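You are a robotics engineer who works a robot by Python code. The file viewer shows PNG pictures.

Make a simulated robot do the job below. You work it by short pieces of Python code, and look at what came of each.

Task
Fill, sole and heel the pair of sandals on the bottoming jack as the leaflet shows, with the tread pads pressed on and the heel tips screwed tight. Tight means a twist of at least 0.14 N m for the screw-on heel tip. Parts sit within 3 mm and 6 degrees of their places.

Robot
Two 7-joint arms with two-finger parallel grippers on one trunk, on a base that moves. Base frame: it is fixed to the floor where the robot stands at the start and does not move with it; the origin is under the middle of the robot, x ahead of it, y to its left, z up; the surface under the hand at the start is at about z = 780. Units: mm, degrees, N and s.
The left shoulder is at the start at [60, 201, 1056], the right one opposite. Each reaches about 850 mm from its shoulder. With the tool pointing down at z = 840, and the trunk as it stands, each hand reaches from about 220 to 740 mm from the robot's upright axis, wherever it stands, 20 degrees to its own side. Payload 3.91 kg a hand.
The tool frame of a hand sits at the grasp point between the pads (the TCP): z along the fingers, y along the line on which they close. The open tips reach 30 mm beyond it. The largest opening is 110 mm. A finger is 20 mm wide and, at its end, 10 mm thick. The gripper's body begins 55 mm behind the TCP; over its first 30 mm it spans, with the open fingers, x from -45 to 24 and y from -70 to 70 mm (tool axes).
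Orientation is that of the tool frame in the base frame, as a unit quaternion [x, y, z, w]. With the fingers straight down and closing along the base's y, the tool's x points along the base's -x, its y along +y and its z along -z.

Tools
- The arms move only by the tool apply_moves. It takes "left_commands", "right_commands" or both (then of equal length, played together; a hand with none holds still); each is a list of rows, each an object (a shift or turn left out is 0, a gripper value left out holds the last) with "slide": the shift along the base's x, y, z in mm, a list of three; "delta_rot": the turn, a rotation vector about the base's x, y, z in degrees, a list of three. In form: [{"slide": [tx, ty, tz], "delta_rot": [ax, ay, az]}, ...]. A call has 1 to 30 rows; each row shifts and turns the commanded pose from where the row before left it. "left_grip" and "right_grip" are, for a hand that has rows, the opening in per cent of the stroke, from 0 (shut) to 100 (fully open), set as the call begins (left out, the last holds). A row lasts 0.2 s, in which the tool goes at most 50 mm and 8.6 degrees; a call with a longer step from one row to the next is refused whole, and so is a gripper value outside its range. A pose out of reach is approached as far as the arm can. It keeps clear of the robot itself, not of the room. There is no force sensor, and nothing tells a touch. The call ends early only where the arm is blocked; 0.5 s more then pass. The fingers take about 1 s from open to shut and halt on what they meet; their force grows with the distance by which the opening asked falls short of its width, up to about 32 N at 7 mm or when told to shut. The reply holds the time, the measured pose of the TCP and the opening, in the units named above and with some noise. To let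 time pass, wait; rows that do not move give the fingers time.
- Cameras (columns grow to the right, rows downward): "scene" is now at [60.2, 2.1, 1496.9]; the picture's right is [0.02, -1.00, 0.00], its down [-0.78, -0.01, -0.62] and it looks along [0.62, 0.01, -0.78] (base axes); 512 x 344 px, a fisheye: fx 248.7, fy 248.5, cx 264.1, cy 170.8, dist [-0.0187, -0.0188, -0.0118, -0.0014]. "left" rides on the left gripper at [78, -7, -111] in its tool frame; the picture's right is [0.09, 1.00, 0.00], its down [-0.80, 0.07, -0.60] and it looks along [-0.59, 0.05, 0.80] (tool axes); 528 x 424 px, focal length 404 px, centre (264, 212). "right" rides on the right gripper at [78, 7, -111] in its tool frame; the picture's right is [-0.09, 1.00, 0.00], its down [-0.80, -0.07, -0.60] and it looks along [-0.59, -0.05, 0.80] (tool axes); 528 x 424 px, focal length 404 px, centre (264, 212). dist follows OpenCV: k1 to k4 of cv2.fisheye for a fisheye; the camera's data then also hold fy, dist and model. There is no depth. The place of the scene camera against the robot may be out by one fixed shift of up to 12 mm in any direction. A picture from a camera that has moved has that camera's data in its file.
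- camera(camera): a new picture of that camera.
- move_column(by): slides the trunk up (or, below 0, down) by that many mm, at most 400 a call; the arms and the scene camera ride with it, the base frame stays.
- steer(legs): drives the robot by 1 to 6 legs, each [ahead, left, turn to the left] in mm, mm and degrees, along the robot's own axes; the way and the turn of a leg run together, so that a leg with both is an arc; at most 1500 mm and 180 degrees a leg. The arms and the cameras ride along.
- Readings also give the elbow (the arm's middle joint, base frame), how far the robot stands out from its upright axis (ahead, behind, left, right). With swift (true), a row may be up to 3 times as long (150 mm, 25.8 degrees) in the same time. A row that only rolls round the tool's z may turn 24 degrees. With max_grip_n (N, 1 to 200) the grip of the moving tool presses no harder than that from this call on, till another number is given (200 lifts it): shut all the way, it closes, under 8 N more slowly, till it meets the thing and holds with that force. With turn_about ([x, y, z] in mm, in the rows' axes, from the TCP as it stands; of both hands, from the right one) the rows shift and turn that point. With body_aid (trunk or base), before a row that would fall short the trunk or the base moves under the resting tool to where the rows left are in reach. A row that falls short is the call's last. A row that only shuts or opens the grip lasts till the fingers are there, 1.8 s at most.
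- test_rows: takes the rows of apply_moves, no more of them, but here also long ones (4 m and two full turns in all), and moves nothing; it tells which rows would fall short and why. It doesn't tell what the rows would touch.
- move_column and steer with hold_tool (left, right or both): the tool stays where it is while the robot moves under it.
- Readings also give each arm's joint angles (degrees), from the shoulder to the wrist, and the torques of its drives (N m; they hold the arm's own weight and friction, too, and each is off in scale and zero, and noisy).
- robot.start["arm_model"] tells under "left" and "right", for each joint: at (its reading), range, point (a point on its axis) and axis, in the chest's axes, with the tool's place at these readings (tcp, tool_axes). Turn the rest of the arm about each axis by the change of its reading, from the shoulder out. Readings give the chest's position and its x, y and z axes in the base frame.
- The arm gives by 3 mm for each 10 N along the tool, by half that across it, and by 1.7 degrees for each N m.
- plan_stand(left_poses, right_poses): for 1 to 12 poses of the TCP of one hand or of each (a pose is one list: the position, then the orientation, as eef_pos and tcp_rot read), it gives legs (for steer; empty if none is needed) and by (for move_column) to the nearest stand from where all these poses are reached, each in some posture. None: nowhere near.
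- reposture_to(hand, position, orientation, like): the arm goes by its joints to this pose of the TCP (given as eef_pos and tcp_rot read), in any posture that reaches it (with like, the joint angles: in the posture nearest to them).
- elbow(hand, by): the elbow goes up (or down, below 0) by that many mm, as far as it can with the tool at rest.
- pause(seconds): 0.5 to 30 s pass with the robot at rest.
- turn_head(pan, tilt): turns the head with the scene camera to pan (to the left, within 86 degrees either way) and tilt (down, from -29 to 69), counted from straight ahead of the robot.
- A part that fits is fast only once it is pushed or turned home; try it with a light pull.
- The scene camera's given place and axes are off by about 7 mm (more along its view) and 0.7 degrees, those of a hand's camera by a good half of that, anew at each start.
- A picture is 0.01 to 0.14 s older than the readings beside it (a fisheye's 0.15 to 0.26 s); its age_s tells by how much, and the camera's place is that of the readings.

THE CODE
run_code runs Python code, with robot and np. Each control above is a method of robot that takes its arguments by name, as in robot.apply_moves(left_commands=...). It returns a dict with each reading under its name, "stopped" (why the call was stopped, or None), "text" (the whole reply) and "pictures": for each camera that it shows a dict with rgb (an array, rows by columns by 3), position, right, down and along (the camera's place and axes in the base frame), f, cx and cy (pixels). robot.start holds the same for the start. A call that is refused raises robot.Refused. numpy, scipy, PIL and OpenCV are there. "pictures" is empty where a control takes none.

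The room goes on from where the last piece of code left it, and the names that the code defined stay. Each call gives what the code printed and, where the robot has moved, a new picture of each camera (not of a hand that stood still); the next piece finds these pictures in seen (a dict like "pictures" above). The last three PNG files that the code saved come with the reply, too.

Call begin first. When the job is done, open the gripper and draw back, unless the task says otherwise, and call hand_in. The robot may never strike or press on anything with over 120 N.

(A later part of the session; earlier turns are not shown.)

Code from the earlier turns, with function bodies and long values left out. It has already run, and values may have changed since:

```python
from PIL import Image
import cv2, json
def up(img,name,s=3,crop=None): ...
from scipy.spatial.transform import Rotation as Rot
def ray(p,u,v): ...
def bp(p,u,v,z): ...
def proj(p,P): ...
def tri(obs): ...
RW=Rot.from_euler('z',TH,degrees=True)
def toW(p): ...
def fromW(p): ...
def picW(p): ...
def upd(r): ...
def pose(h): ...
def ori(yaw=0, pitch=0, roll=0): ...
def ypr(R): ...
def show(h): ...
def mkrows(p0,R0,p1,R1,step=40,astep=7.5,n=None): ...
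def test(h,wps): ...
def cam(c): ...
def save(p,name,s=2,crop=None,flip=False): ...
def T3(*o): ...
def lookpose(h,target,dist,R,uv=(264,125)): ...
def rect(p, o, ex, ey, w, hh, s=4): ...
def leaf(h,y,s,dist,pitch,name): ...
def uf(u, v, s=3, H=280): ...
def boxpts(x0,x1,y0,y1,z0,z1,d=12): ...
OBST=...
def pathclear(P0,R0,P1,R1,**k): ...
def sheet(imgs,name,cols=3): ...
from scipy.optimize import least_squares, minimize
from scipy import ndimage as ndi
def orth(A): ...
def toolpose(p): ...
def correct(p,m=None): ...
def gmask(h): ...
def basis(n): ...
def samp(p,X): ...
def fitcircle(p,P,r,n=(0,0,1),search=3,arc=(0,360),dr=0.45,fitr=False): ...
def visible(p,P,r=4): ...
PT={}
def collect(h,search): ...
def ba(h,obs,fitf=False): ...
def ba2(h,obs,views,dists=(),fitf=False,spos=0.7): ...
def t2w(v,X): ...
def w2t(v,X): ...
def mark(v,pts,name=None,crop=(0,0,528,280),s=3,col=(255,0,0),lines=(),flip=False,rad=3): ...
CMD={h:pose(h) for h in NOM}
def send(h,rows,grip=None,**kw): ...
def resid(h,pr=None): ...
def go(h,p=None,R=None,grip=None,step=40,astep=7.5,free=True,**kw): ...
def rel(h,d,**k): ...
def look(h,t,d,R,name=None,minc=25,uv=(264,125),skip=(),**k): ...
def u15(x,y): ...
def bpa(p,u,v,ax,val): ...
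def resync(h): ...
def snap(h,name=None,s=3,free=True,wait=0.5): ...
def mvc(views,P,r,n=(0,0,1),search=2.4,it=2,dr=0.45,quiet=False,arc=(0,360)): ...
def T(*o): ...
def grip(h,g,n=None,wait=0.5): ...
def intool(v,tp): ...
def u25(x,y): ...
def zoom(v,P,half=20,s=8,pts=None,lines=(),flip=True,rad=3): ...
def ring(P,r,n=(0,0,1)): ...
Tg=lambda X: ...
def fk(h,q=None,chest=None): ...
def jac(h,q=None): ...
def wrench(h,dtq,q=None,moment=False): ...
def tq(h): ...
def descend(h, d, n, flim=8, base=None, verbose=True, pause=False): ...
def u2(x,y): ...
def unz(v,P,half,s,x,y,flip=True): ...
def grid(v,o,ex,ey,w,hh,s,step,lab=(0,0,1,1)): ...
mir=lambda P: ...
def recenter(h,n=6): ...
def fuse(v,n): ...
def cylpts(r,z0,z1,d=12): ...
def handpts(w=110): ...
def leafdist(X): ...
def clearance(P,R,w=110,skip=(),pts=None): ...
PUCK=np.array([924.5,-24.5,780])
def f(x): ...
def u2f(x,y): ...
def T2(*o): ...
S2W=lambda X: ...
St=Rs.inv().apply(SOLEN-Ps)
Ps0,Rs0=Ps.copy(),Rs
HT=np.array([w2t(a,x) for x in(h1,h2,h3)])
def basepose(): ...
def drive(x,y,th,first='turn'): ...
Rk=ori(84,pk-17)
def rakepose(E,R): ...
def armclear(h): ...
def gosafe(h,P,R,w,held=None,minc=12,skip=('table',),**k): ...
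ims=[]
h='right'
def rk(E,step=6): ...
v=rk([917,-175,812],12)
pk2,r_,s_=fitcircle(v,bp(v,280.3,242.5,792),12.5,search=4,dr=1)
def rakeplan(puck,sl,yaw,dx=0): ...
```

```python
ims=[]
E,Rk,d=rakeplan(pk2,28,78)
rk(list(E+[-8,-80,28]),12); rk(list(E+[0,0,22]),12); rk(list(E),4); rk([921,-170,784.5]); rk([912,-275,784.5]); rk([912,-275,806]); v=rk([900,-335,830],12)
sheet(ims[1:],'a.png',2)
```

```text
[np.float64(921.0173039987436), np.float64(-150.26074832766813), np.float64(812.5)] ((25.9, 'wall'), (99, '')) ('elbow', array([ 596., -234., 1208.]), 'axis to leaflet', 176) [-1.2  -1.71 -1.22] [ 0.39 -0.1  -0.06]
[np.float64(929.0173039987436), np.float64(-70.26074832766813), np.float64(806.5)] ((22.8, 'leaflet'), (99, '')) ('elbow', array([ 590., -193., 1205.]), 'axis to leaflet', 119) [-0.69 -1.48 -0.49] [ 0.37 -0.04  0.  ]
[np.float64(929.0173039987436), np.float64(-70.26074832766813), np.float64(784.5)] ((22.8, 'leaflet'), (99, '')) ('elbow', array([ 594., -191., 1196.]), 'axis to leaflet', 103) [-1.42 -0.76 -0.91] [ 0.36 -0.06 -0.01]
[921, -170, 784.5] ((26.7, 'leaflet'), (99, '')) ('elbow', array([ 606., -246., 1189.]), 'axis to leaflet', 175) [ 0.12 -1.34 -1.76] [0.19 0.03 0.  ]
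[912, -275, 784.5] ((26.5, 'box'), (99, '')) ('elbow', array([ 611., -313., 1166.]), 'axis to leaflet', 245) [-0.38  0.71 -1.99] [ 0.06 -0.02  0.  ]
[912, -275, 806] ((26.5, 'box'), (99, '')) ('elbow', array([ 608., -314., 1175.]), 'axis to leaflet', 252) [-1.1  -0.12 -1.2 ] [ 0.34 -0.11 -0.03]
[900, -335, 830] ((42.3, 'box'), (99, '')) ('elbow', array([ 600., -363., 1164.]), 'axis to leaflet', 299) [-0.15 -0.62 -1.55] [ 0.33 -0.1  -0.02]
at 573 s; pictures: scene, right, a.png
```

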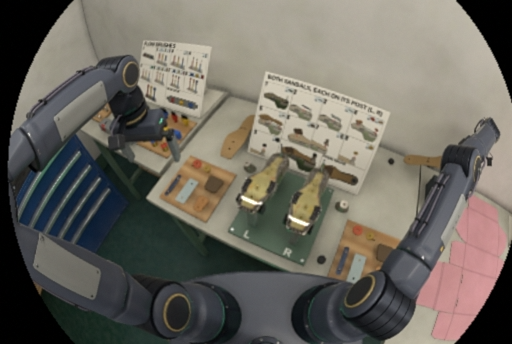

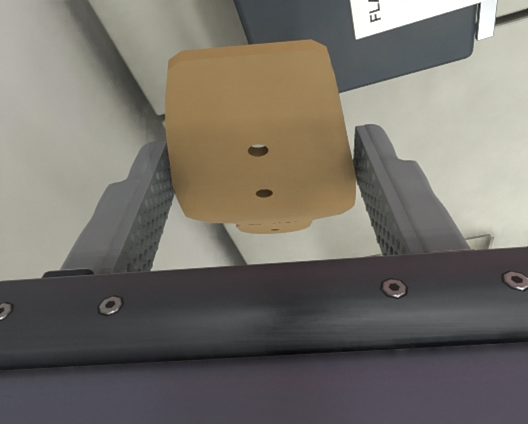

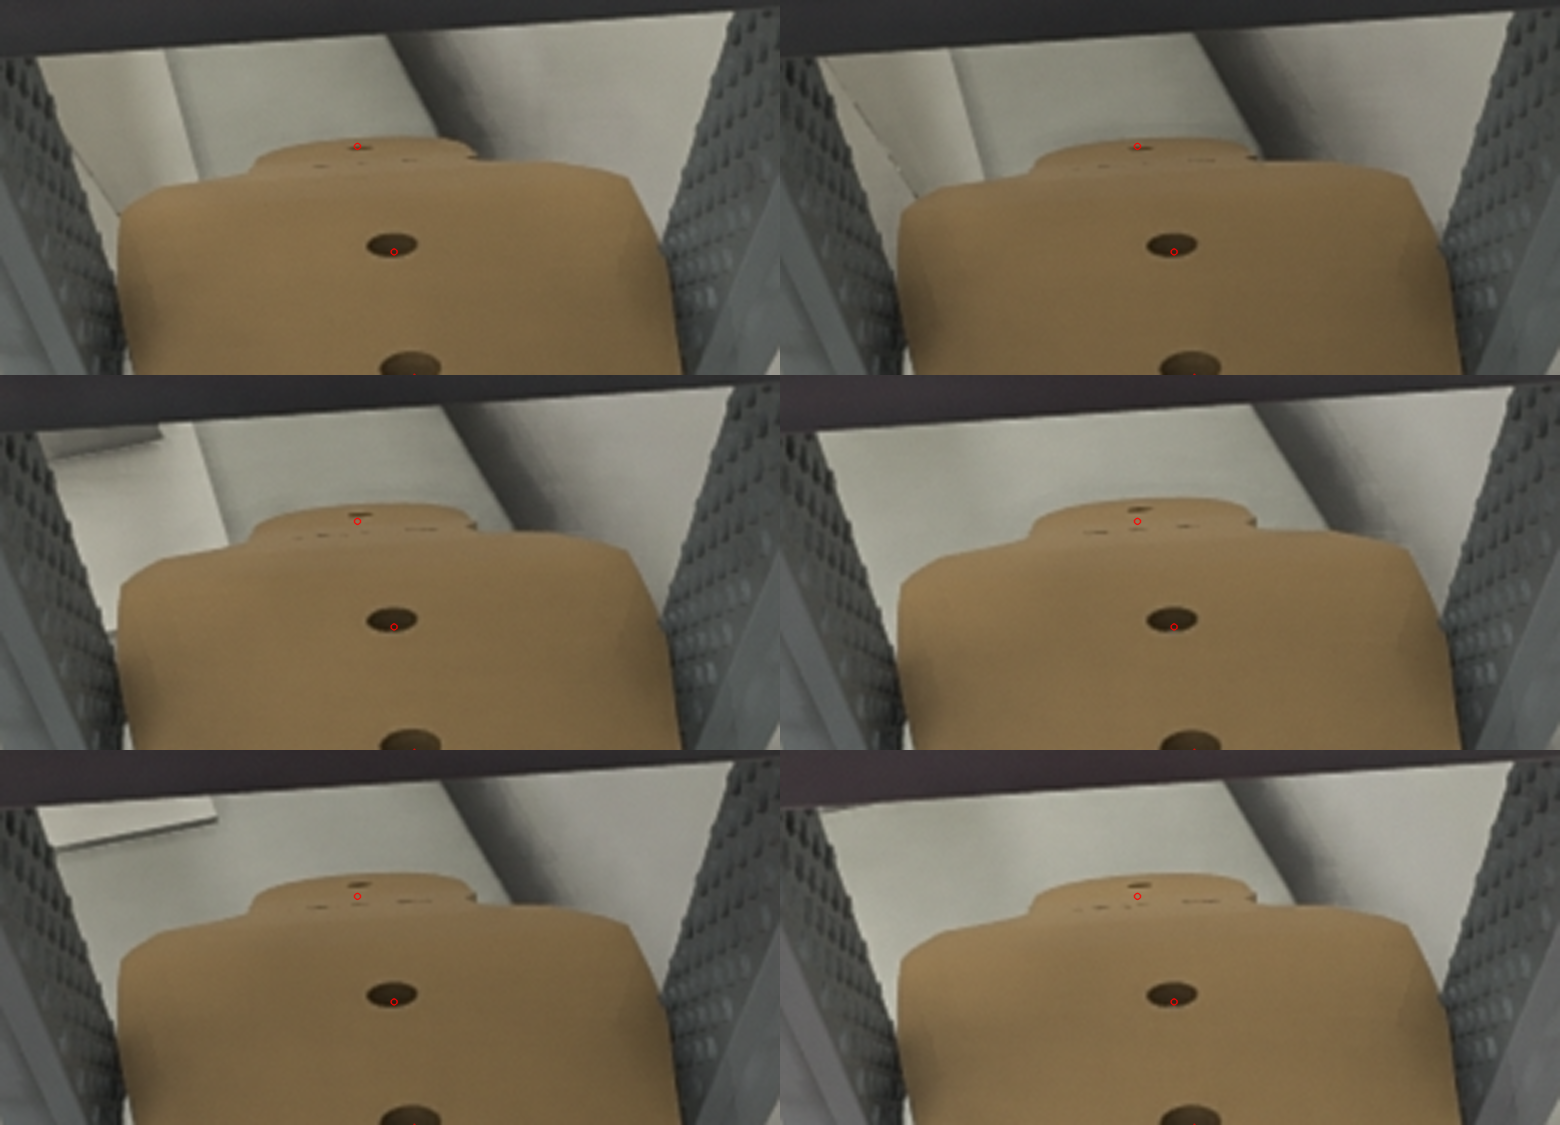

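```python
print(bp(cam('scene'),391,160,786))
Rp=ori(0,39.2); Pp=np.array([Ps0[0]-48,-300,Ps0[2]])
print(gosafe(h,[800,-450,990],ori(60,25),72,St,step=20,astep=4,free=False))
print(gosafe(h,[660,-340,960],ori(0,35),72,St,step=20,astep=4,free=False)); show(h)
print(gosafe(h,Pp+[0,0,25],Rp,72,St,step=15,astep=4,free=False,minc=8)); v=snap(h); print(v['res'],recenter(h,2))
go(h,Pp+[0,0,8],step=5,free=False); descend(h,[0,0,-1.5],5,flim=4); v=snap(h,free=False)
mark(v,t2w(v,HT),'a.png',s=2,flip=True)
```

```text
[ 915.25 -303.51  786.  ]
((57.0, 'wall'), (46.5, 'box'))
((84.5, 'box'), (62.0, 'wall'))
right pos [ 660.59 -338.73  959.  ] ypr [ 0.13 35.08  0.09] w 70.7 q [-45.1, 16.1, -90.6, 131.6, -92.0, -11.7, 78.2]
((55.2, 'boardR'), (24.2, 'boardR'))
[ 0.38  1.51 -2.68 -0.01 -0.37 -0.01] [-0.97  1.44 -1.17  0.09 -0.12  0.03]
[ 645.37 -300.    819.21] res [-0.02  0.54  0.59] F [-0.6  0.3  0.2]
[ 645.37 -300.    817.71] res [ 0.57 -0.44 -1.21] F [-0.1  0.3 -0.4]
[ 645.37 -300.    816.21] res [-0.44  0.27 -0.31] F [ 0.4  0.3 -1.3]
[ 645.37 -300.    814.71] res [ 1.18 -0.24 -1.91] F [ 0.3 -0.1 -0.4]
[ 645.37 -300.    813.21] res [ 1.19 -1.32  1.09] F [0.9 0.4 0.8]
at 585 s; pictures: scene, right, a.png
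```

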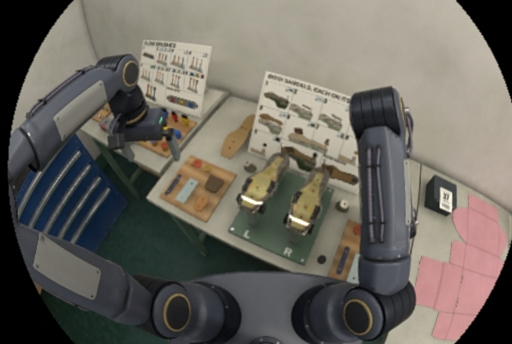

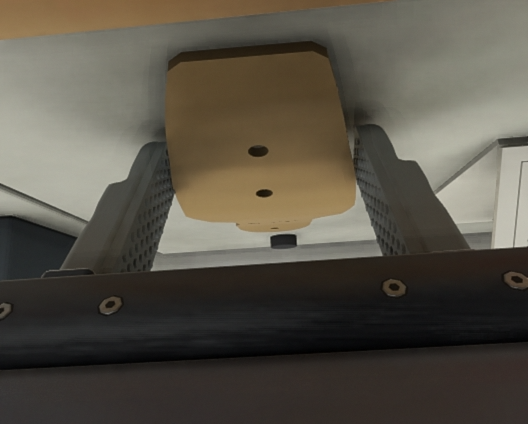

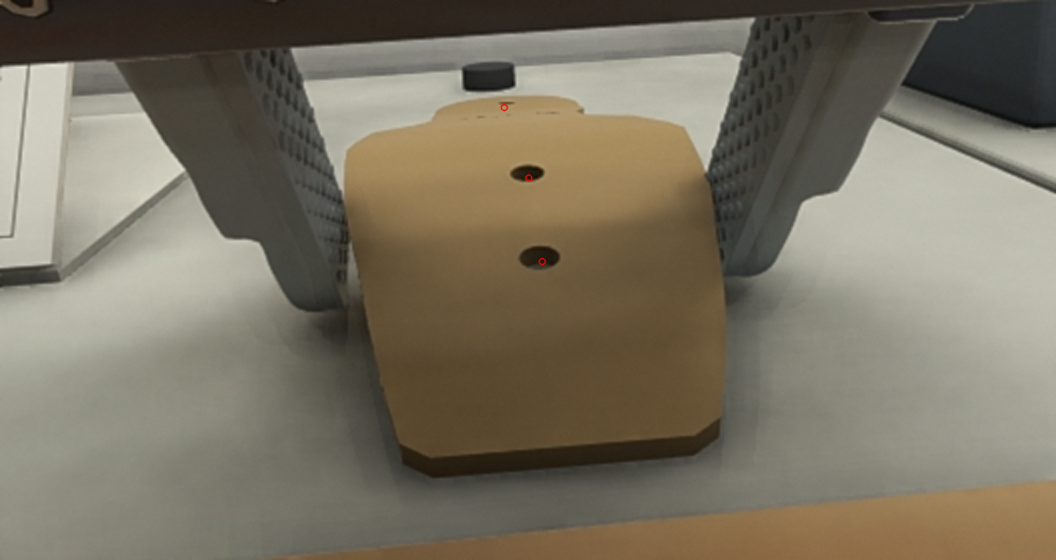

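```python
descend(h,[0,0,-1],1,flim=4); print(grip(h,82,n=200)); rel(h,[-10,0,70],step=15); go(h,[640,-340,1050],ori(0,25))
def repost(h,P,R,like):
    r=upd(robot.reposture_to(hand=h,position=list(map(float,fromW(P))),orientation=list(map(float,(RW*R).as_quat())),like=like)); upd(robot.pause(seconds=.5)); resync(h); show(h)
repost(h,[640,-340,1080],ori(0,10),[0,25,0,90,-15,65,-10])
grip(h,100); snap(h)
PV=[look(h,(915,-303,790),330,ori(0,12),minc=15),look(h,(915,-303,790),280,ori(35,20),minc=15),look(h,(915,-303,790),240,ori(0,15),minc=15)]
print(recenter(h)); show(h)
sheet([mark(v,[],s=1.5,flip=True) for v in PV],'a.png',2)
```

```text
[ 645.37 -300.    812.21] res [ 0.97 -1.34  1.99] F [-0.7  0.4  5.2]
89.7
right pos [ 640.64 -340.18 1079.2 ] ypr [0.03 9.72 0.18] w 89.7 q [23.5, -6.1, -1.1, 106.1, -20.1, 62.5, 5.9]
[-0.87  0.42  0.64 -0.23 -0.26 -0.07]
right pos [ 867.2  -299.68  888.8 ] ypr [ 0.21 15.27 -0.29] w 109.7 q [24.1, 41.8, -4.6, 74.0, -21.1, 40.9, 9.4]
at 604 s; pictures: scene, right, a.png
```

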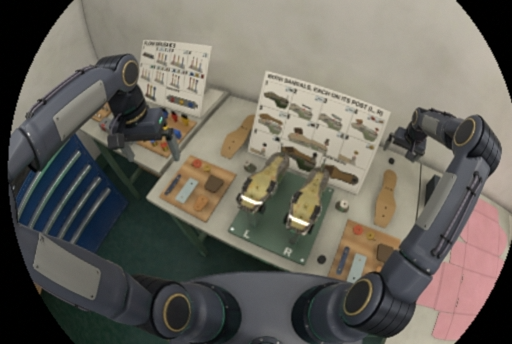

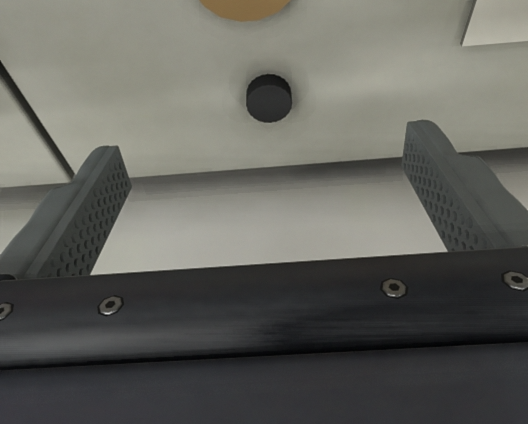

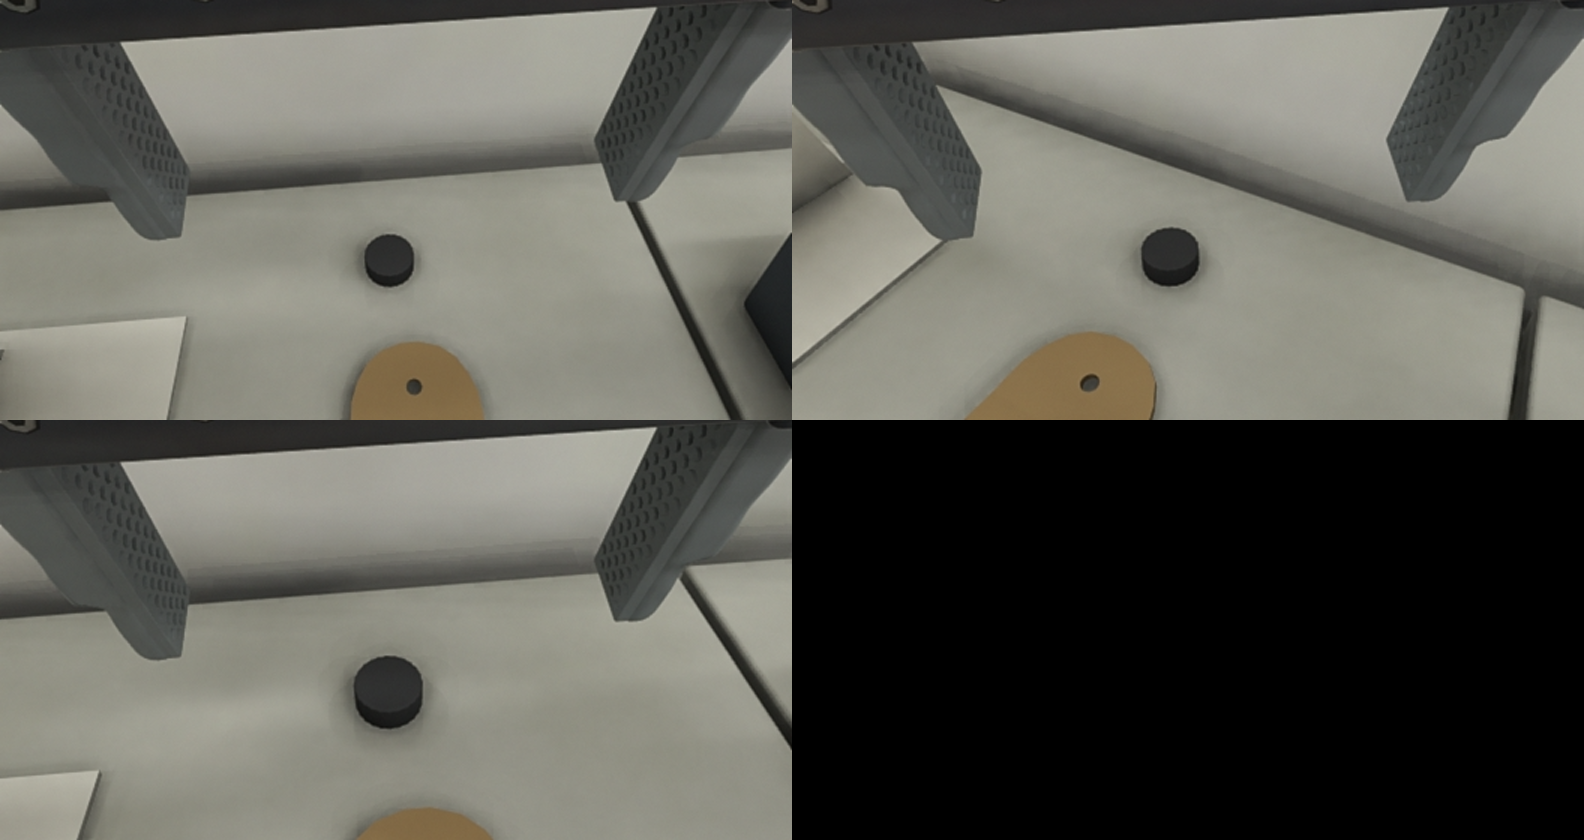

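```python
def blob(v,P,half=45,thr=None,score=None,S=6):
    u=proj(v,P)[0]; x0=max(0,int(u[0])-half); y0=max(0,int(u[1])-half); im=cv2.resize(v['rgb'][y0:y0+2*half,x0:x0+2*half],None,fx=S,fy=S,interpolation=cv2.INTER_CUBIC).astype(float)
    g=im.mean(-1) if score is None else score(im); m=(g<thr).astype(np.uint8); m=ndi.binary_fill_holes(m); lab,n=ndi.label(m)
    k=lab[int((u[1]-y0+.5)*S),int((u[0]-x0+.5)*S)]; assert k>0
    c=max(cv2.findContours((lab==k).astype(np.uint8),cv2.RETR_EXTERNAL,cv2.CHAIN_APPROX_NONE)[0],key=len)[:,0]
    return (c+.5)/S-.5+[x0,y0]
ANG=np.linspace(0,2*np.pi,36,endpoint=False); DIRS=np.c_[np.cos(ANG),np.sin(ANG)]
def fitcyl(views,cons,x0,free):
    x0=np.array(x0,float)
    def f(p):
        x=x0.copy(); x[free]=p; X=np.vstack([ring(x[:3],x[3]),ring(x[:3]+[0,0,x[4]],x[3])])
        return np.concatenate([(proj(v,X)@DIRS.T).max(0)-(c@DIRS.T).max(0) for v,c in zip(views,cons)])
    s=least_squares(f,x0[free],loss='soft_l1',f_scale=.3); x=x0.copy(); x[free]=s.x; return x,np.std(s.fun)
cons=[blob(v,[897,-299,787],thr=85) for v in PV]
x,e=fitcyl(PV,cons,[897,-299,780,13,12],[0,1,2,3,4]); print(x,e)
for v,c in zip(PV,cons): print(fitcyl([v],[c],[897,-299,780.3,13,12],[0,1,3,4]))
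pk3=x[:3].copy(); R=ori(0,10); P=np.array([pk3[0],pk3[1],784.3])-R.apply([0,0,30])+[1,0,0]; print(P,clearance(P,R,w=50,skip=('table',)))
go(h,P+[0,0,40],R,grip=45); go(h,P+[0,0,6],step=10); ok=descend(h,[0,0,-2],3,flim=4); a=snap(h)
print(grip(h,0,n=20)); b=snap(h,free=False); rel(h,[0,0,40],step=10,free=False); c=snap(h,free=False); print(c['w'])
sheet([mark(v,[],s=3,crop=(175,70,355,220),flip=True) for v in(a,b,c)],'a.png',3)
```

```text
[ 903.78 -296.9   781.08   13.01    9.11] 0.8422037928699025
(array([ 904.32, -296.66,  780.3 ,   13.03,    9.2 ]), np.float64(0.09993654553278426))
(array([ 904.93, -296.51,  780.3 ,   12.85,    9.94]), np.float64(0.10762155403795684))
(array([ 903.13, -297.32,  780.3 ,   12.98,    9.69]), np.float64(0.10972818554253885))
[ 899.57 -296.9   813.84] (43.2, 'wall')
[ 899.57 -296.9   817.84] res [-0.03  1.09 -1.04] F [-0.3  0.1 -0. ]
[ 899.57 -296.9   815.84] res [-1.34  0.2  -0.34] F [-0.3 -0.   0.7]
[ 899.57 -296.9   813.84] res [-0.14 -0.04 -0.14] F [ 0.6 -0.1 -0.7]
25.3
25.3
at 613 s; pictures: scene, right, a.png
```

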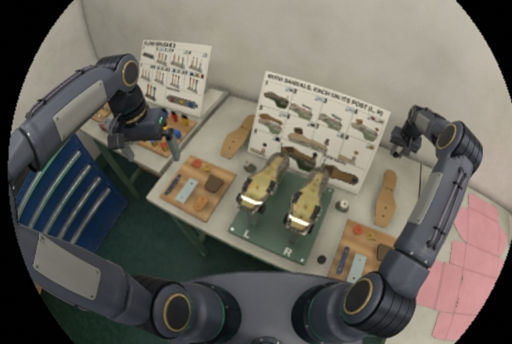

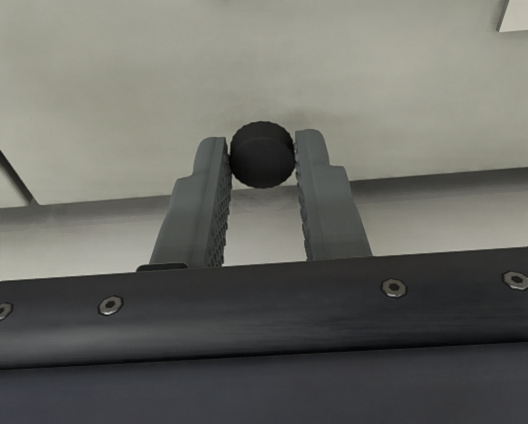

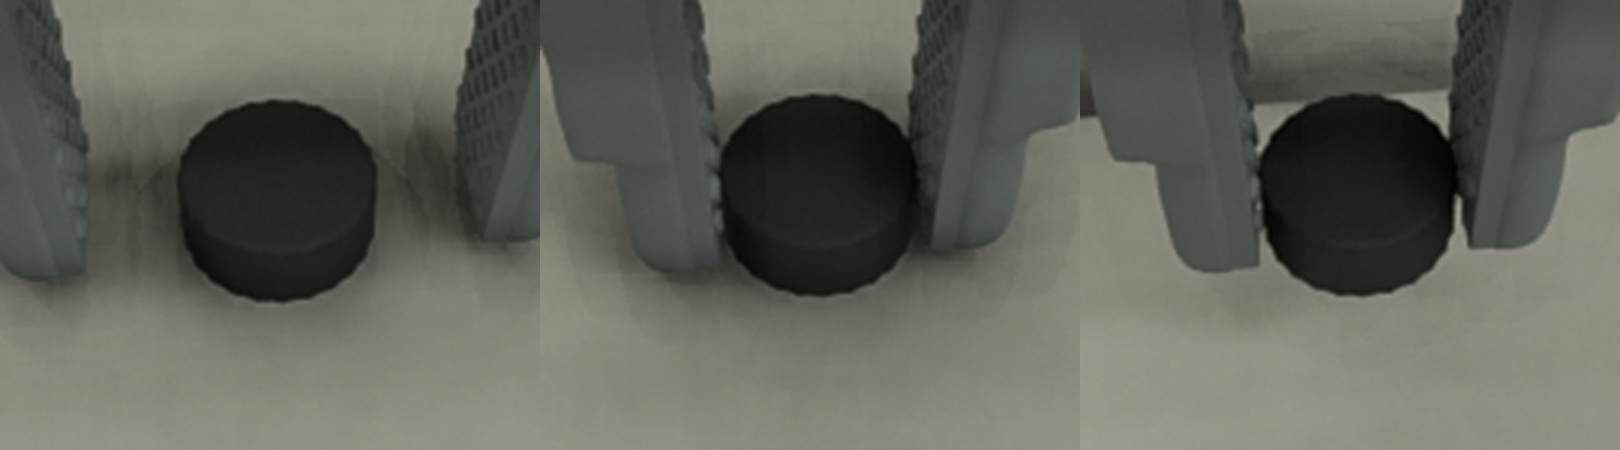

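```python
Ptip_t=R.inv().apply(pk3-P); Rtip=R; print(Ptip_t)
go(h,[800,-320,960],ori(0,15),free=False); go(h,[600,-250,1090],ori(0,10),free=False)
drive(95,10,0,'turn'); show('left'); show('right')
go('left',[520,300,1080],ori(-90,40)); go('left',[520,200,1090],ori(-90,70))
gosafe('right',[520,-20,1150],ori(90,80),26,free=False)
a=snap('right',free=False); b=snap('left')
Image.fromarray(zoom(b,t2w(a,Ptip_t),half=40,s=10)).save('a.png')
```

```text
[ 1.54  0.   33.  ]
[100.38   7.85   0.  ] None
left pos [ 476.34  267.89 1100.7 ] ypr [ 0.32 -0.07  0.25] w 110.0 q [-5.3, 3.2, 0.5, 102.2, -20.8, 77.5, 10.9]
right pos [ 440.69 -311.63 1090.2 ] ypr [-25.6   10.    -0.06] w 25.3 q [6.4, -9.2, 2.4, 113.3, -25.2, 66.5, 28.3]
at 631 s; pictures: scene, right, left, a.png
```

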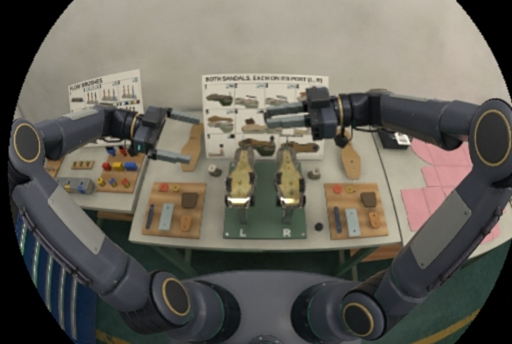

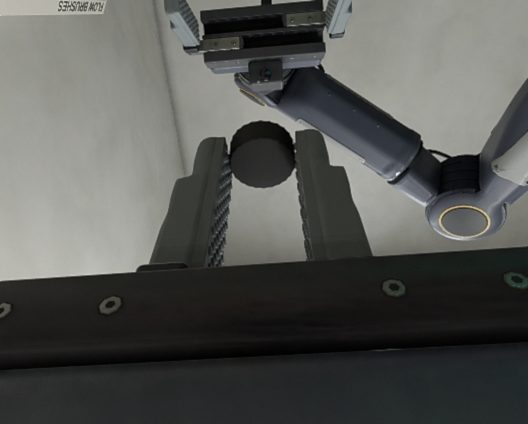

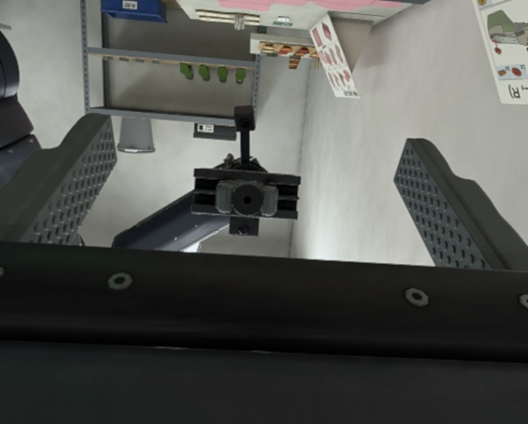

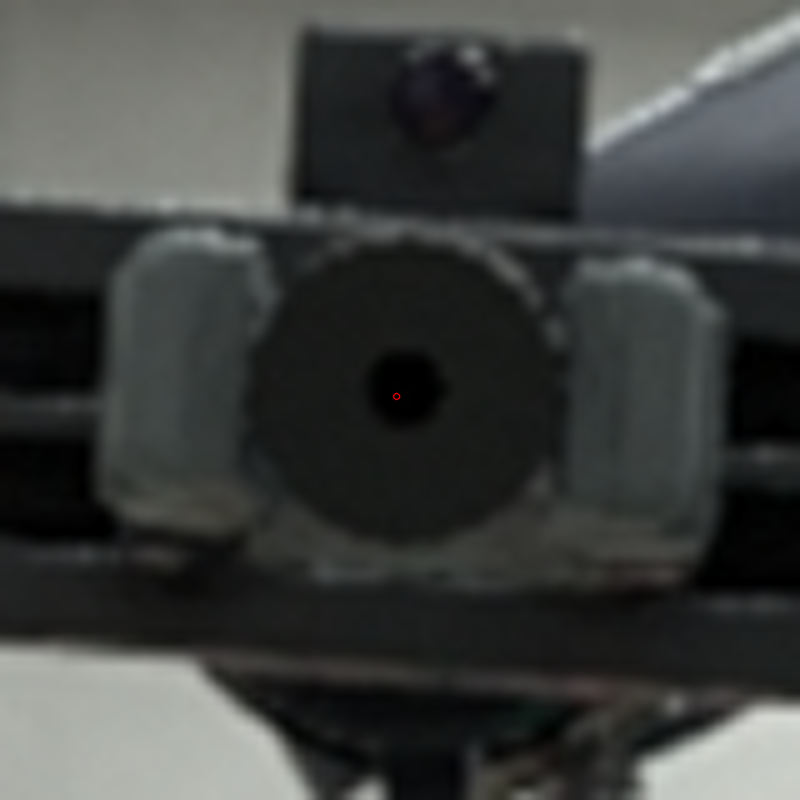

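```python
go('left',[520,300,1090],ori(-90,40)); go('left',[430,450,1100],ori(0,0))
OBST['heelL']=(592,642,158,215,770,826)
R=ori(-80,10); P=np.array([545,178,780.3])-R.apply(Ptip_t); print(P,clearance(P,R,w=45,skip=('table',)))
gosafe('right',[530,-20,1120],ori(0,10),26,free=False); 
print(gosafe('right',[P[0],P[1],1080],R,26,free=False),armclear('right')); a=snap('right'); print(a['res'])
print(gosafe('right',P+[0,0,60],R,26,free=False),armclear('right')); a=snap('right'); print(a['res'],recenter('right',2))
show('right')
```

```text
[544.27 182.15 813.07] (8.7, 'heelL')
((96.7, 'lastL'), (99, '')) ('elbow', array([ 281.,   37., 1272.]), 'axis to leaflet', 385)
[-0.29 -0.63 -0.01  0.16  0.16  0.68]
((26.5, 'lastL'), (99, '')) ('elbow', array([ 289.,   80., 1208.]), 'axis to leaflet', 279)
[-1.39 -0.42 -0.53  0.16  0.21  0.59] [-0.84 -0.52 -0.27  0.16  0.18  0.63]
right pos [542.47 181.77 872.8 ] ypr [-79.51   9.78  -0.31] w 25.3 q [-67.0, 81.4, -45.1, 62.4, 26.0, 68.3, 112.3]
at 645 s; pictures: scene, right, left
```

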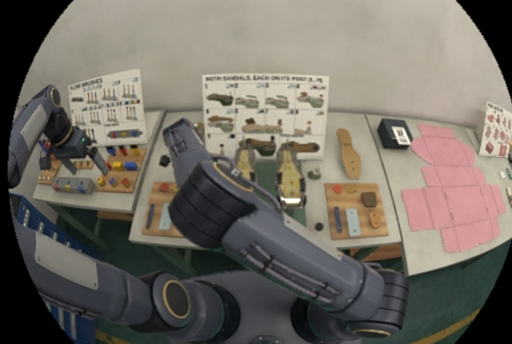

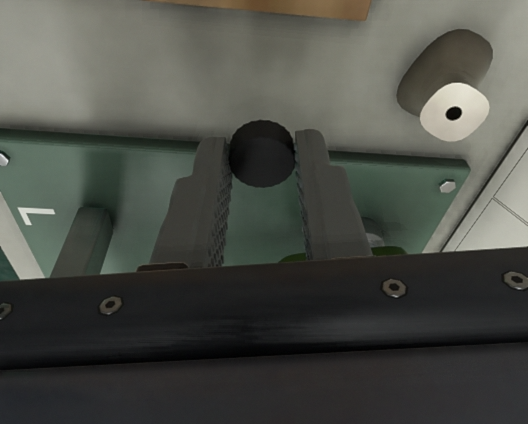

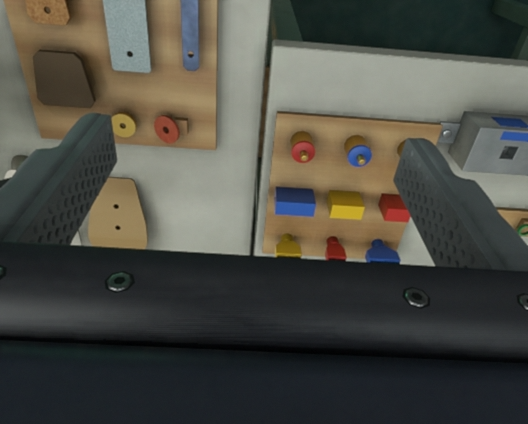

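```python
P[0]-=8
go('right',P+[0,0,7],step=12,free=False); descend('right',[0,0,-1.5],6,flim=3.5)
print(grip('right',40,n=200)); a=snap('right',free=False); rel('right',[0,0,80],step=20); b=snap('right'); rel('right',[0,0,190]); 
gosafe('right',[500,-250,1090],ori(0,0),44,grip=100); show('right')
tipL=np.array([537,178,780.3])
sheet([mark(v,[],s=1.5,flip=True) for v in(a,b)],'a.png',2)
```

```text
[536.27 182.15 818.57] res [-0.96  0.23  0.33] F [ 0.5  0.6 -0.1]
[536.27 182.15 817.07] res [-0.36 -1.29  1.33] F [-0.   0.4  1. ]
[536.27 182.15 815.57] res [-1.44 -0.76  0.33] F [-0.2  0.4  1.5]
[536.27 182.15 814.07] res [-0.18 -0.82 -0.57] F [0.  0.2 0.6]
[536.27 182.15 812.57] res [-0.03  0.41  0.33] F [0.1 1.4 1. ]
[536.27 182.15 811.07] res [-0.12  0.44  1.73] F [0.2 0.8 3.7]
44.4
right pos [ 500.16 -251.02 1090.2 ] ypr [-0.27  0.13  0.09] w 110.0 q [-50.3, 10.6, -52.3, 99.9, -12.1, 73.1, 2.6]
at 657 s; pictures: scene, right, a.png
```

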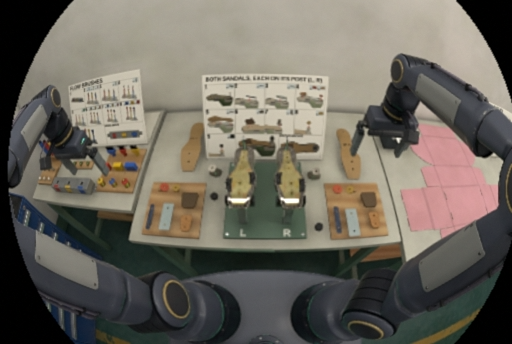

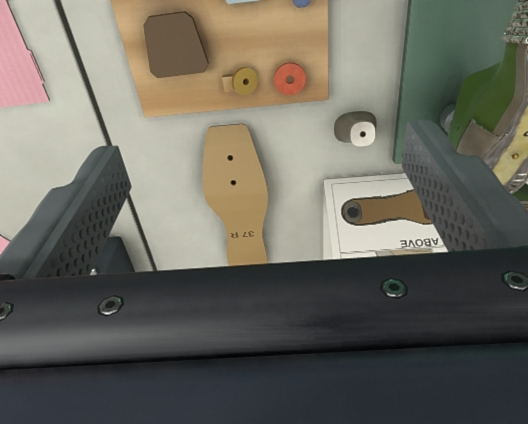

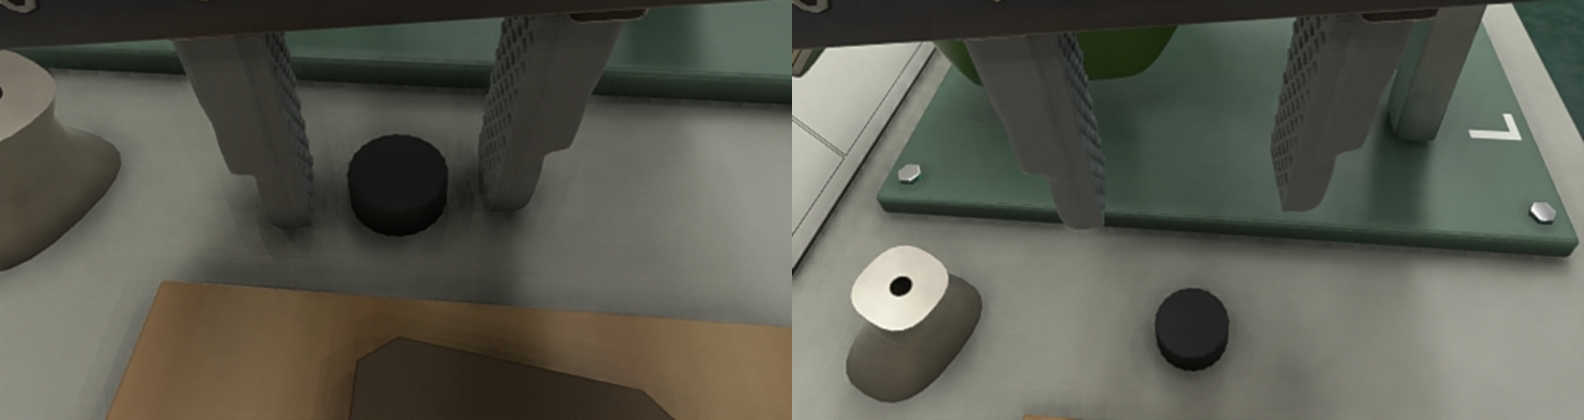

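```python
def toolview(v):
    q=intool(v,v['tool']); 
    if '_f' in v: q['_f']=v['_f']
    return q
def twoholes(v,A,B,L,r=3.0,n=(0,0,1),search=1.8,R=None):
    # A,B guesses in v's frame; returns both centres with spacing L on a plane of normal n
    n=np.array(n,float); out=[]
    for P in(A,B):
        c,_,s=fitcircle(v,P,r,n,search); out.append((c,s))
    o=v['position']; a,b=out[0][0]-o,out[1][0]-o; a=a/(a@n); b=b/(b@n); k=L/np.linalg.norm(a-b)*np.sign((out[0][0]-o)@n)
    return o+a*k,o+b*k,(round(out[0][1],1),round(out[1][1],1))
h='left'; go(h,[450,340,950],ori(0,0),grip=20); snap(h)
cv=(PT[h,'cov1']+PT[h,'cov2'])/2
go(h,cv+[0,0,50]); a=snap(h); print(recenter(h,2),a['w'])
go(h,cv+[0,0,35],step=5); t0=tq(h); TL=[]
for i in range(9):
    v=snap(h,free=False); A,B,s=twoholes(toolview(v),w2t(v,PT[h,'cov1']),w2t(v,PT[h,'cov2']),60,search=2.4); F=wrench(h,tq(h)-t0)
    print(CMD[h][0][2].round(1),v['res'][:3],(A+B)/2,s,F.round(1)); TL.append(v)
    if F[2]>7: break
    rel(h,[0,0,-1.2],free=False)
rel(h,[0,0,30],step=10)
mark(v,[],'a.png',s=2,flip=True)
```

```text
[ 0.5   0.31  0.11 -0.01 -0.06  0.06] 22.3
833.5 [0.23 1.17 0.16] [ 0.4  -0.44 35.91] (np.float64(9.6), np.float64(12.5)) [ 0.2  0.5 -1.9]
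832.3 [ 0.59  0.62 -0.39] [ 0.61 -0.35 34.13] (np.float64(9.1), np.float64(11.9)) [ 0.2  0.5 -1.1]
831.1 [0.15 0.54 0.36] [ 0.39 -0.51 33.43] (np.float64(9.3), np.float64(11.9)) [ 0.3  0.4 -1.3]
829.9 [-0.31  0.94 -0.23] [ 0.27 -0.29 32.47] (np.float64(9.1), np.float64(11.8)) [ 0.2  0.2 -1.1]
828.7 [0.98 1.2  0.67] [ 0.42 -0.54 31.53] (np.float64(9.5), np.float64(12.1)) [ 0.3  0.2 -1.8]
827.5 [0.16 0.33 0.9 ] [ 0.33  0.18 30.98] (np.float64(9.4), np.float64(12.0)) [0.1 1.  2.6]
826.3 [0.12 0.33 2.06] [ 0.31  0.18 31.  ] (np.float64(9.4), np.float64(12.1)) [-0.1  0.5  4.4]
825.1 [0.13 0.34 3.26] [ 0.32  0.17 30.95] (np.float64(9.1), np.float64(11.6)) [-0.6  0.6  8.4]
at 671 s; pictures: scene, left, a.png
```

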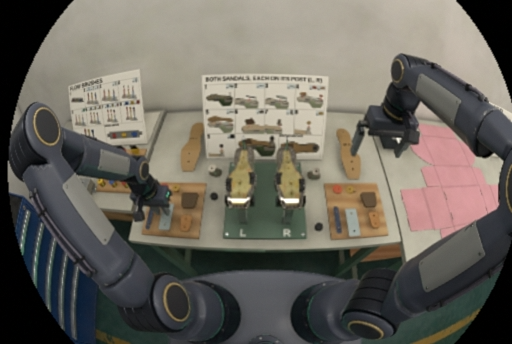

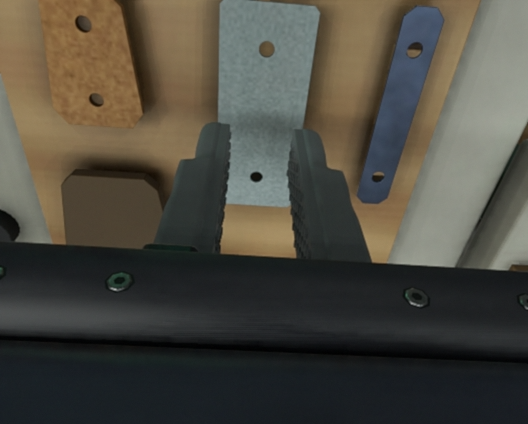

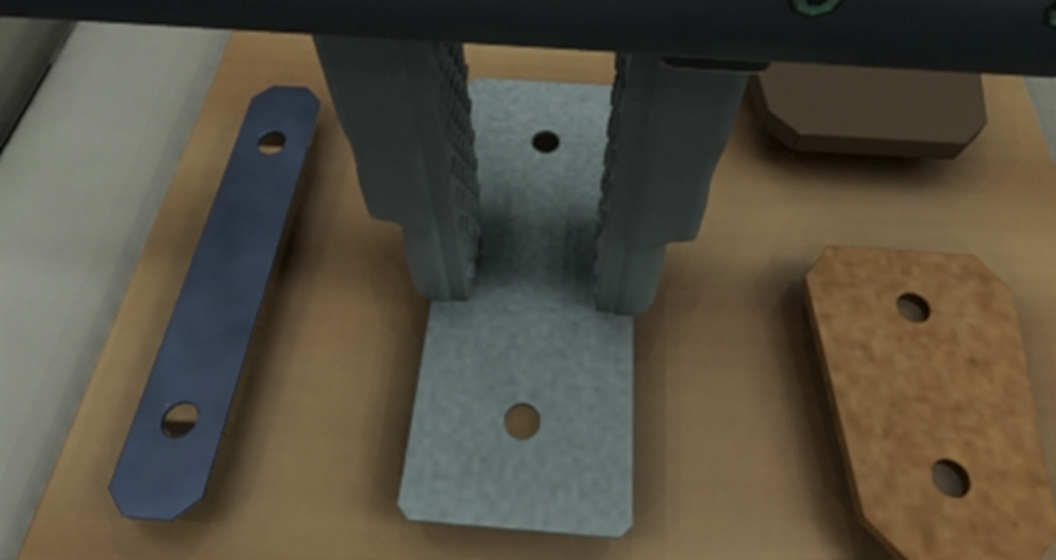

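```python
ZT={'left':31.0,'right':30.0}
sh=(PT[h,'sh1']+PT[h,'sh2'])/2
go(h,sh+[0,6,70],grip=25); a=snap(h); go(h,sh+[0,-25,70]); b=snap(h); go(h,sh+[0,35,70]); c=snap(h)
sheet([grid(v,sh+[-55,20,0],[1,0,0],[0,-1,0],110,40,10,10,(-55,20,1,-1)) for v in(a,b,c)],'a.png',1)
recenter(h)
SL=22.3; nS=np.array([np.sin(np.radians(SL)),0,np.cos(np.radians(SL))]); eS=np.array([nS[2],0,-nS[0]]); RS=ori(0,-SL)
LAST={'left':dict(f1=np.array([454.3,77,961.5]),f2=np.array([484.3,77,961.5]),s1=np.array([545.3,77,936.5]),s2=np.array([600.8,77,913.5]),bolt=np.array([641,77,957.5]))}
LAST['right']={k:v+[0.6,-129.8,0] for k,v in LAST['left'].items()}
go(h,[480,300,1050],ori(0,-10),grip=60)
mid=(LAST[h]['s1']+LAST[h]['s2'])/2; WVs=[]
for off,R in(([0,0,0],RS),([0,35,0],RS),([0,-35,0],RS),([-25,0,10],ori(0,-5))):
    P=mid+nS*85+off; print(gosafe(h,P,R,66,skip=('table',),minc=10)); WVs.append(snap(h))
print(recenter(h,4))
sheet([zoom(v,LAST[h][k],half=16,s=12,lines=[ring(LAST[h][k],2.5,nS)]) for k in('s1','s2') for v in WVs],'b.png',4)
```

```text
((10.1, 'lastL'), (99, ''))
((10.1, 'lastL'), (99, ''))
((10.1, 'lastL'), (99, ''))
((10.1, 'lastL'), (99, ''))
[-0.23 -0.49 -0.55  0.03  0.1   0.03]
at 683 s; pictures: scene, left, a.png, b.png
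```

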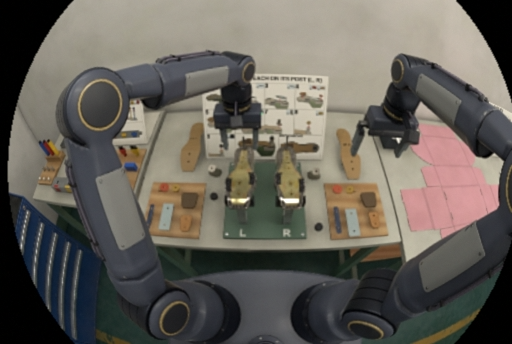

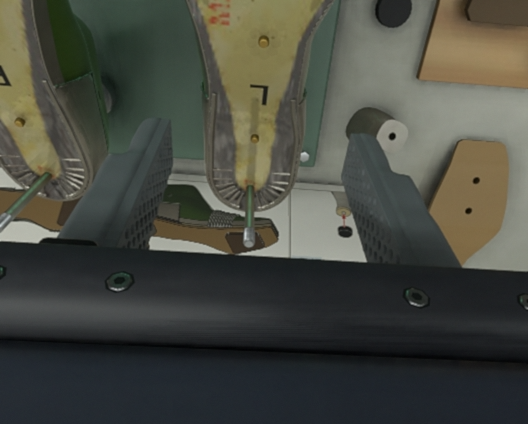

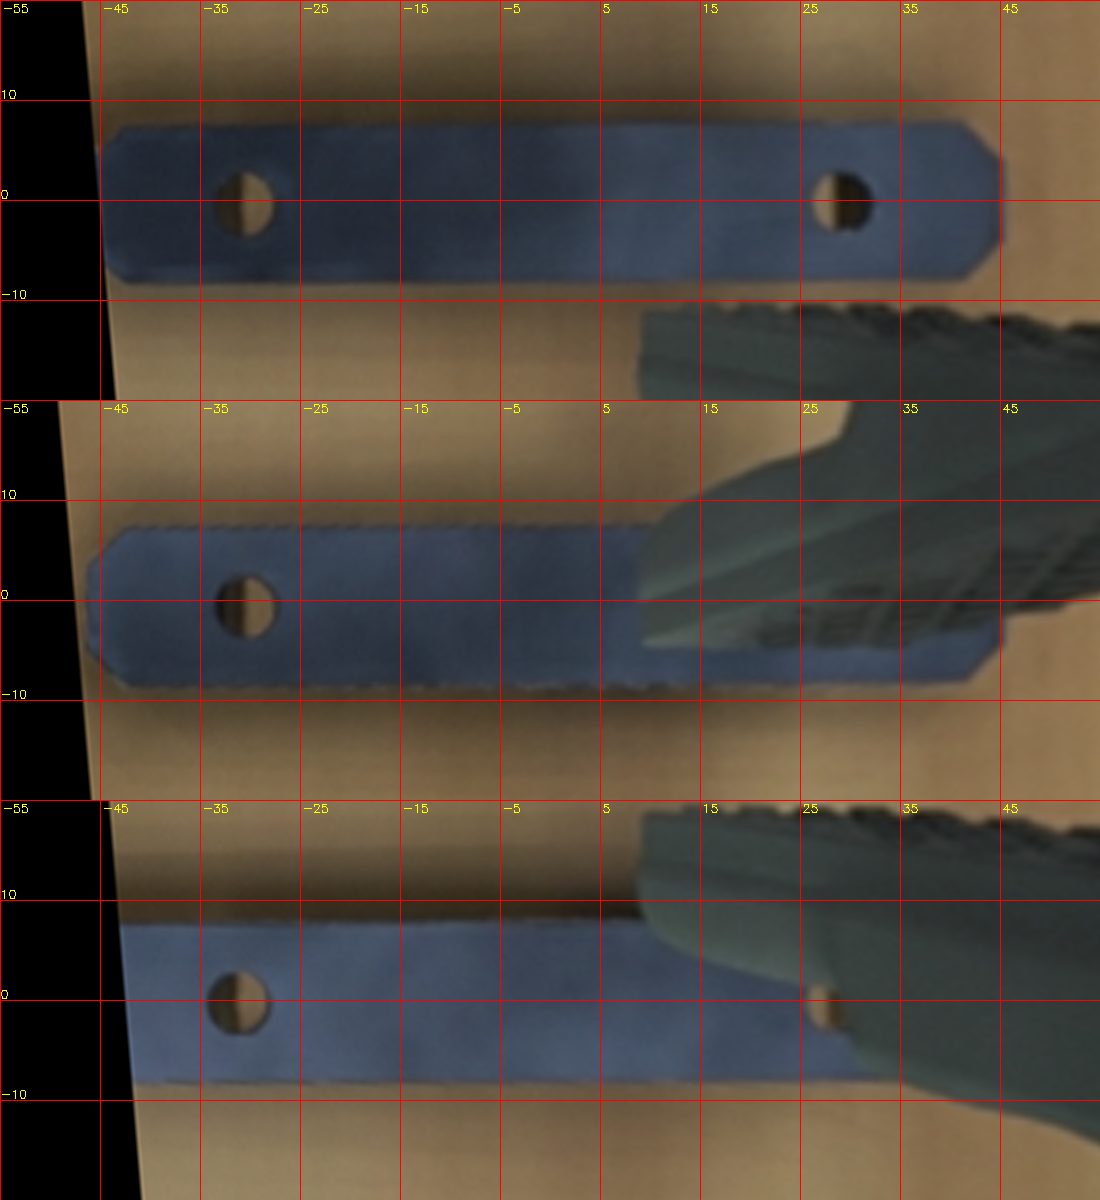

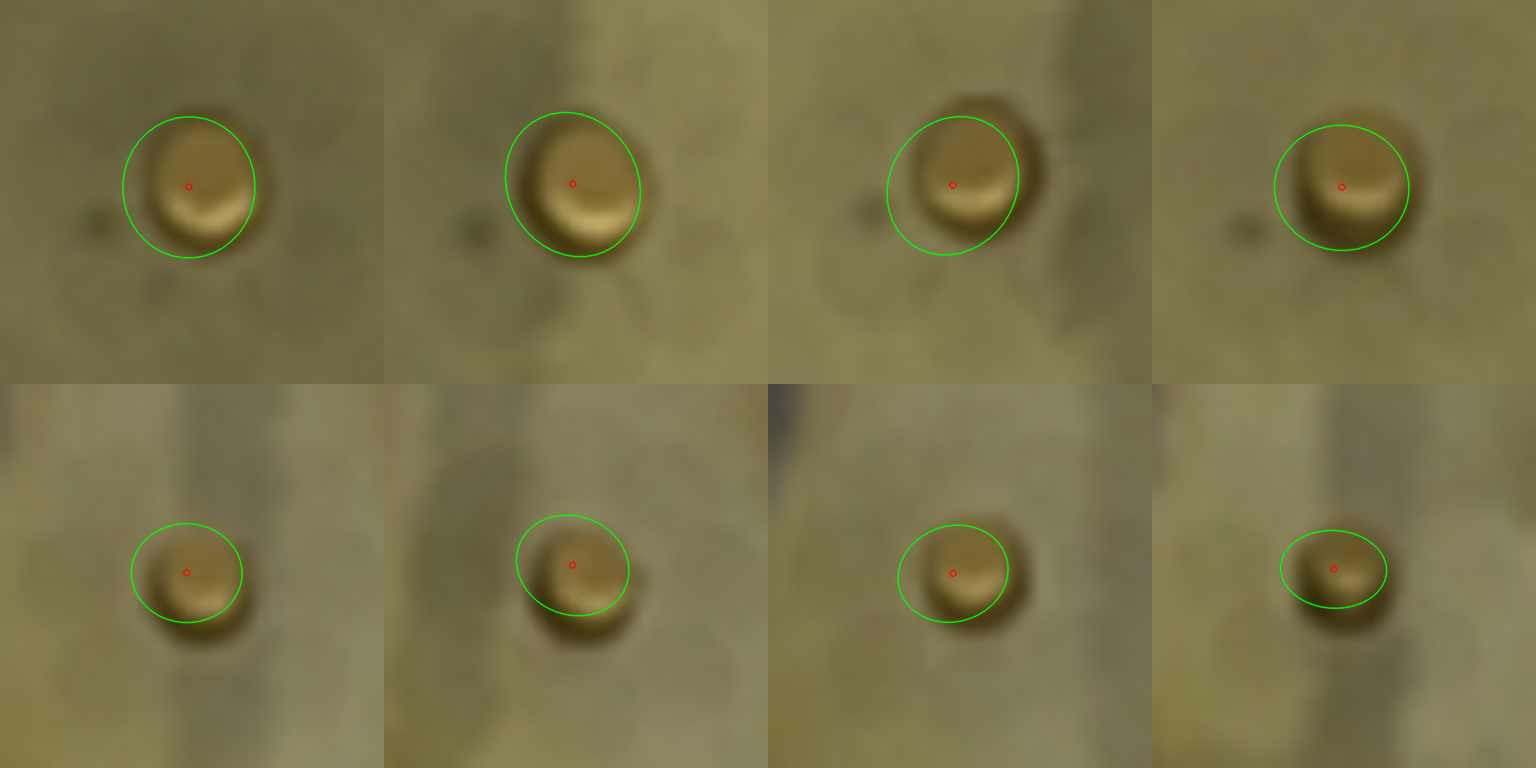

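```python
LAST['left']['s1']=np.array([545.5,76.2,936.5]); LAST['left']['s2']=np.array([600.5,76.3,913.4])
def meas2(h,Aw,Bw,L,r=3.0,search=2.4,free=True):
    v=snap(h,free=free); A,B,s=twoholes(toolview(v),w2t(v,Aw),w2t(v,Bw),L,r,search=search); return v,A,B,s
def servo2(h,Aw,Bw,L,ztop,x0=0,r=3.0,hs=(14,5,0)):
    # A is the hole nearer the robot (tool +x)
    for k,dz in enumerate(hs):
        v,A,B,s=meas2(h,Aw,Bw,L,r); m=(A+B)/2; ang=np.degrees(np.arctan2((A-B)[1],(A-B)[0])); print('mid',m,'ang',round(ang,2),s)
        Aw,Bw=t2w(v,A),t2w(v,B); P,R=CMD[h]
        Rn=R*Rot.from_euler('z',ang,degrees=True) if abs(ang)>0.25 else R
        go(h,P+R.apply(m)-Rn.apply([x0,0,ztop+dz]),Rn,step=6)
    v,A,B,s=meas2(h,Aw,Bw,L,r); m=(A+B)/2; print('final mid',m,'ang',round(np.degrees(np.arctan2((A-B)[1],(A-B)[0])),2),s)
    return v,A,B
def inhand(h,A,B,L,r=3.0,search=1.8):
    v=snap(h,free=False); A,B,s=twoholes(toolview(v),A,B,L,r,search=search); print('in hand mid',(A+B)/2,'ang',round(np.degrees(np.arctan2((A-B)[1],(A-B)[0])),2),s,'w',v['w']); return v,A,B
go(h,[480,300,1050],ori(0,-10),grip=27); go(h,sh+[0,0,60],ori(0,0))
v0,A,B=servo2(h,PT[h,'sh1'],PT[h,'sh2'],60,ZT[h]-2.9)
grip(h,0,n=7,wait=1); v1,A,B=inhand(h,A,B,60); grip(h,0,n=12); rel(h,[0,0,12],step=3,free=False); v2,A,B=inhand(h,A,B,60)
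sheet([mark(v,t2w(v,[A,B]),s=2.5,crop=(170,20,370,250),flip=True) for v in(v0,v1,v2)],'a.png',3)
```

```text
mid [-0.01 -0.12 60.36] ang -0.15 (np.float64(6.4), np.float64(7.9))
mid [ 0.04  0.   42.02] ang -0.17 (np.float64(6.4), np.float64(8.2))
mid [-0.02  0.48 33.09] ang -0.21 (np.float64(7.2), np.float64(7.7))
final mid [ 0.63 -0.73 27.94] ang -0.2 (np.float64(6.7), np.float64(7.7))
in hand mid [ 0.69  0.05 27.34] ang 0.22 (np.float64(5.7), np.float64(7.3)) w 15.7
in hand mid [-0.12  0.09 29.03] ang 0.07 (np.float64(5.6), np.float64(7.0)) w 15.6
at 699 s; pictures: scene, left, a.png
```

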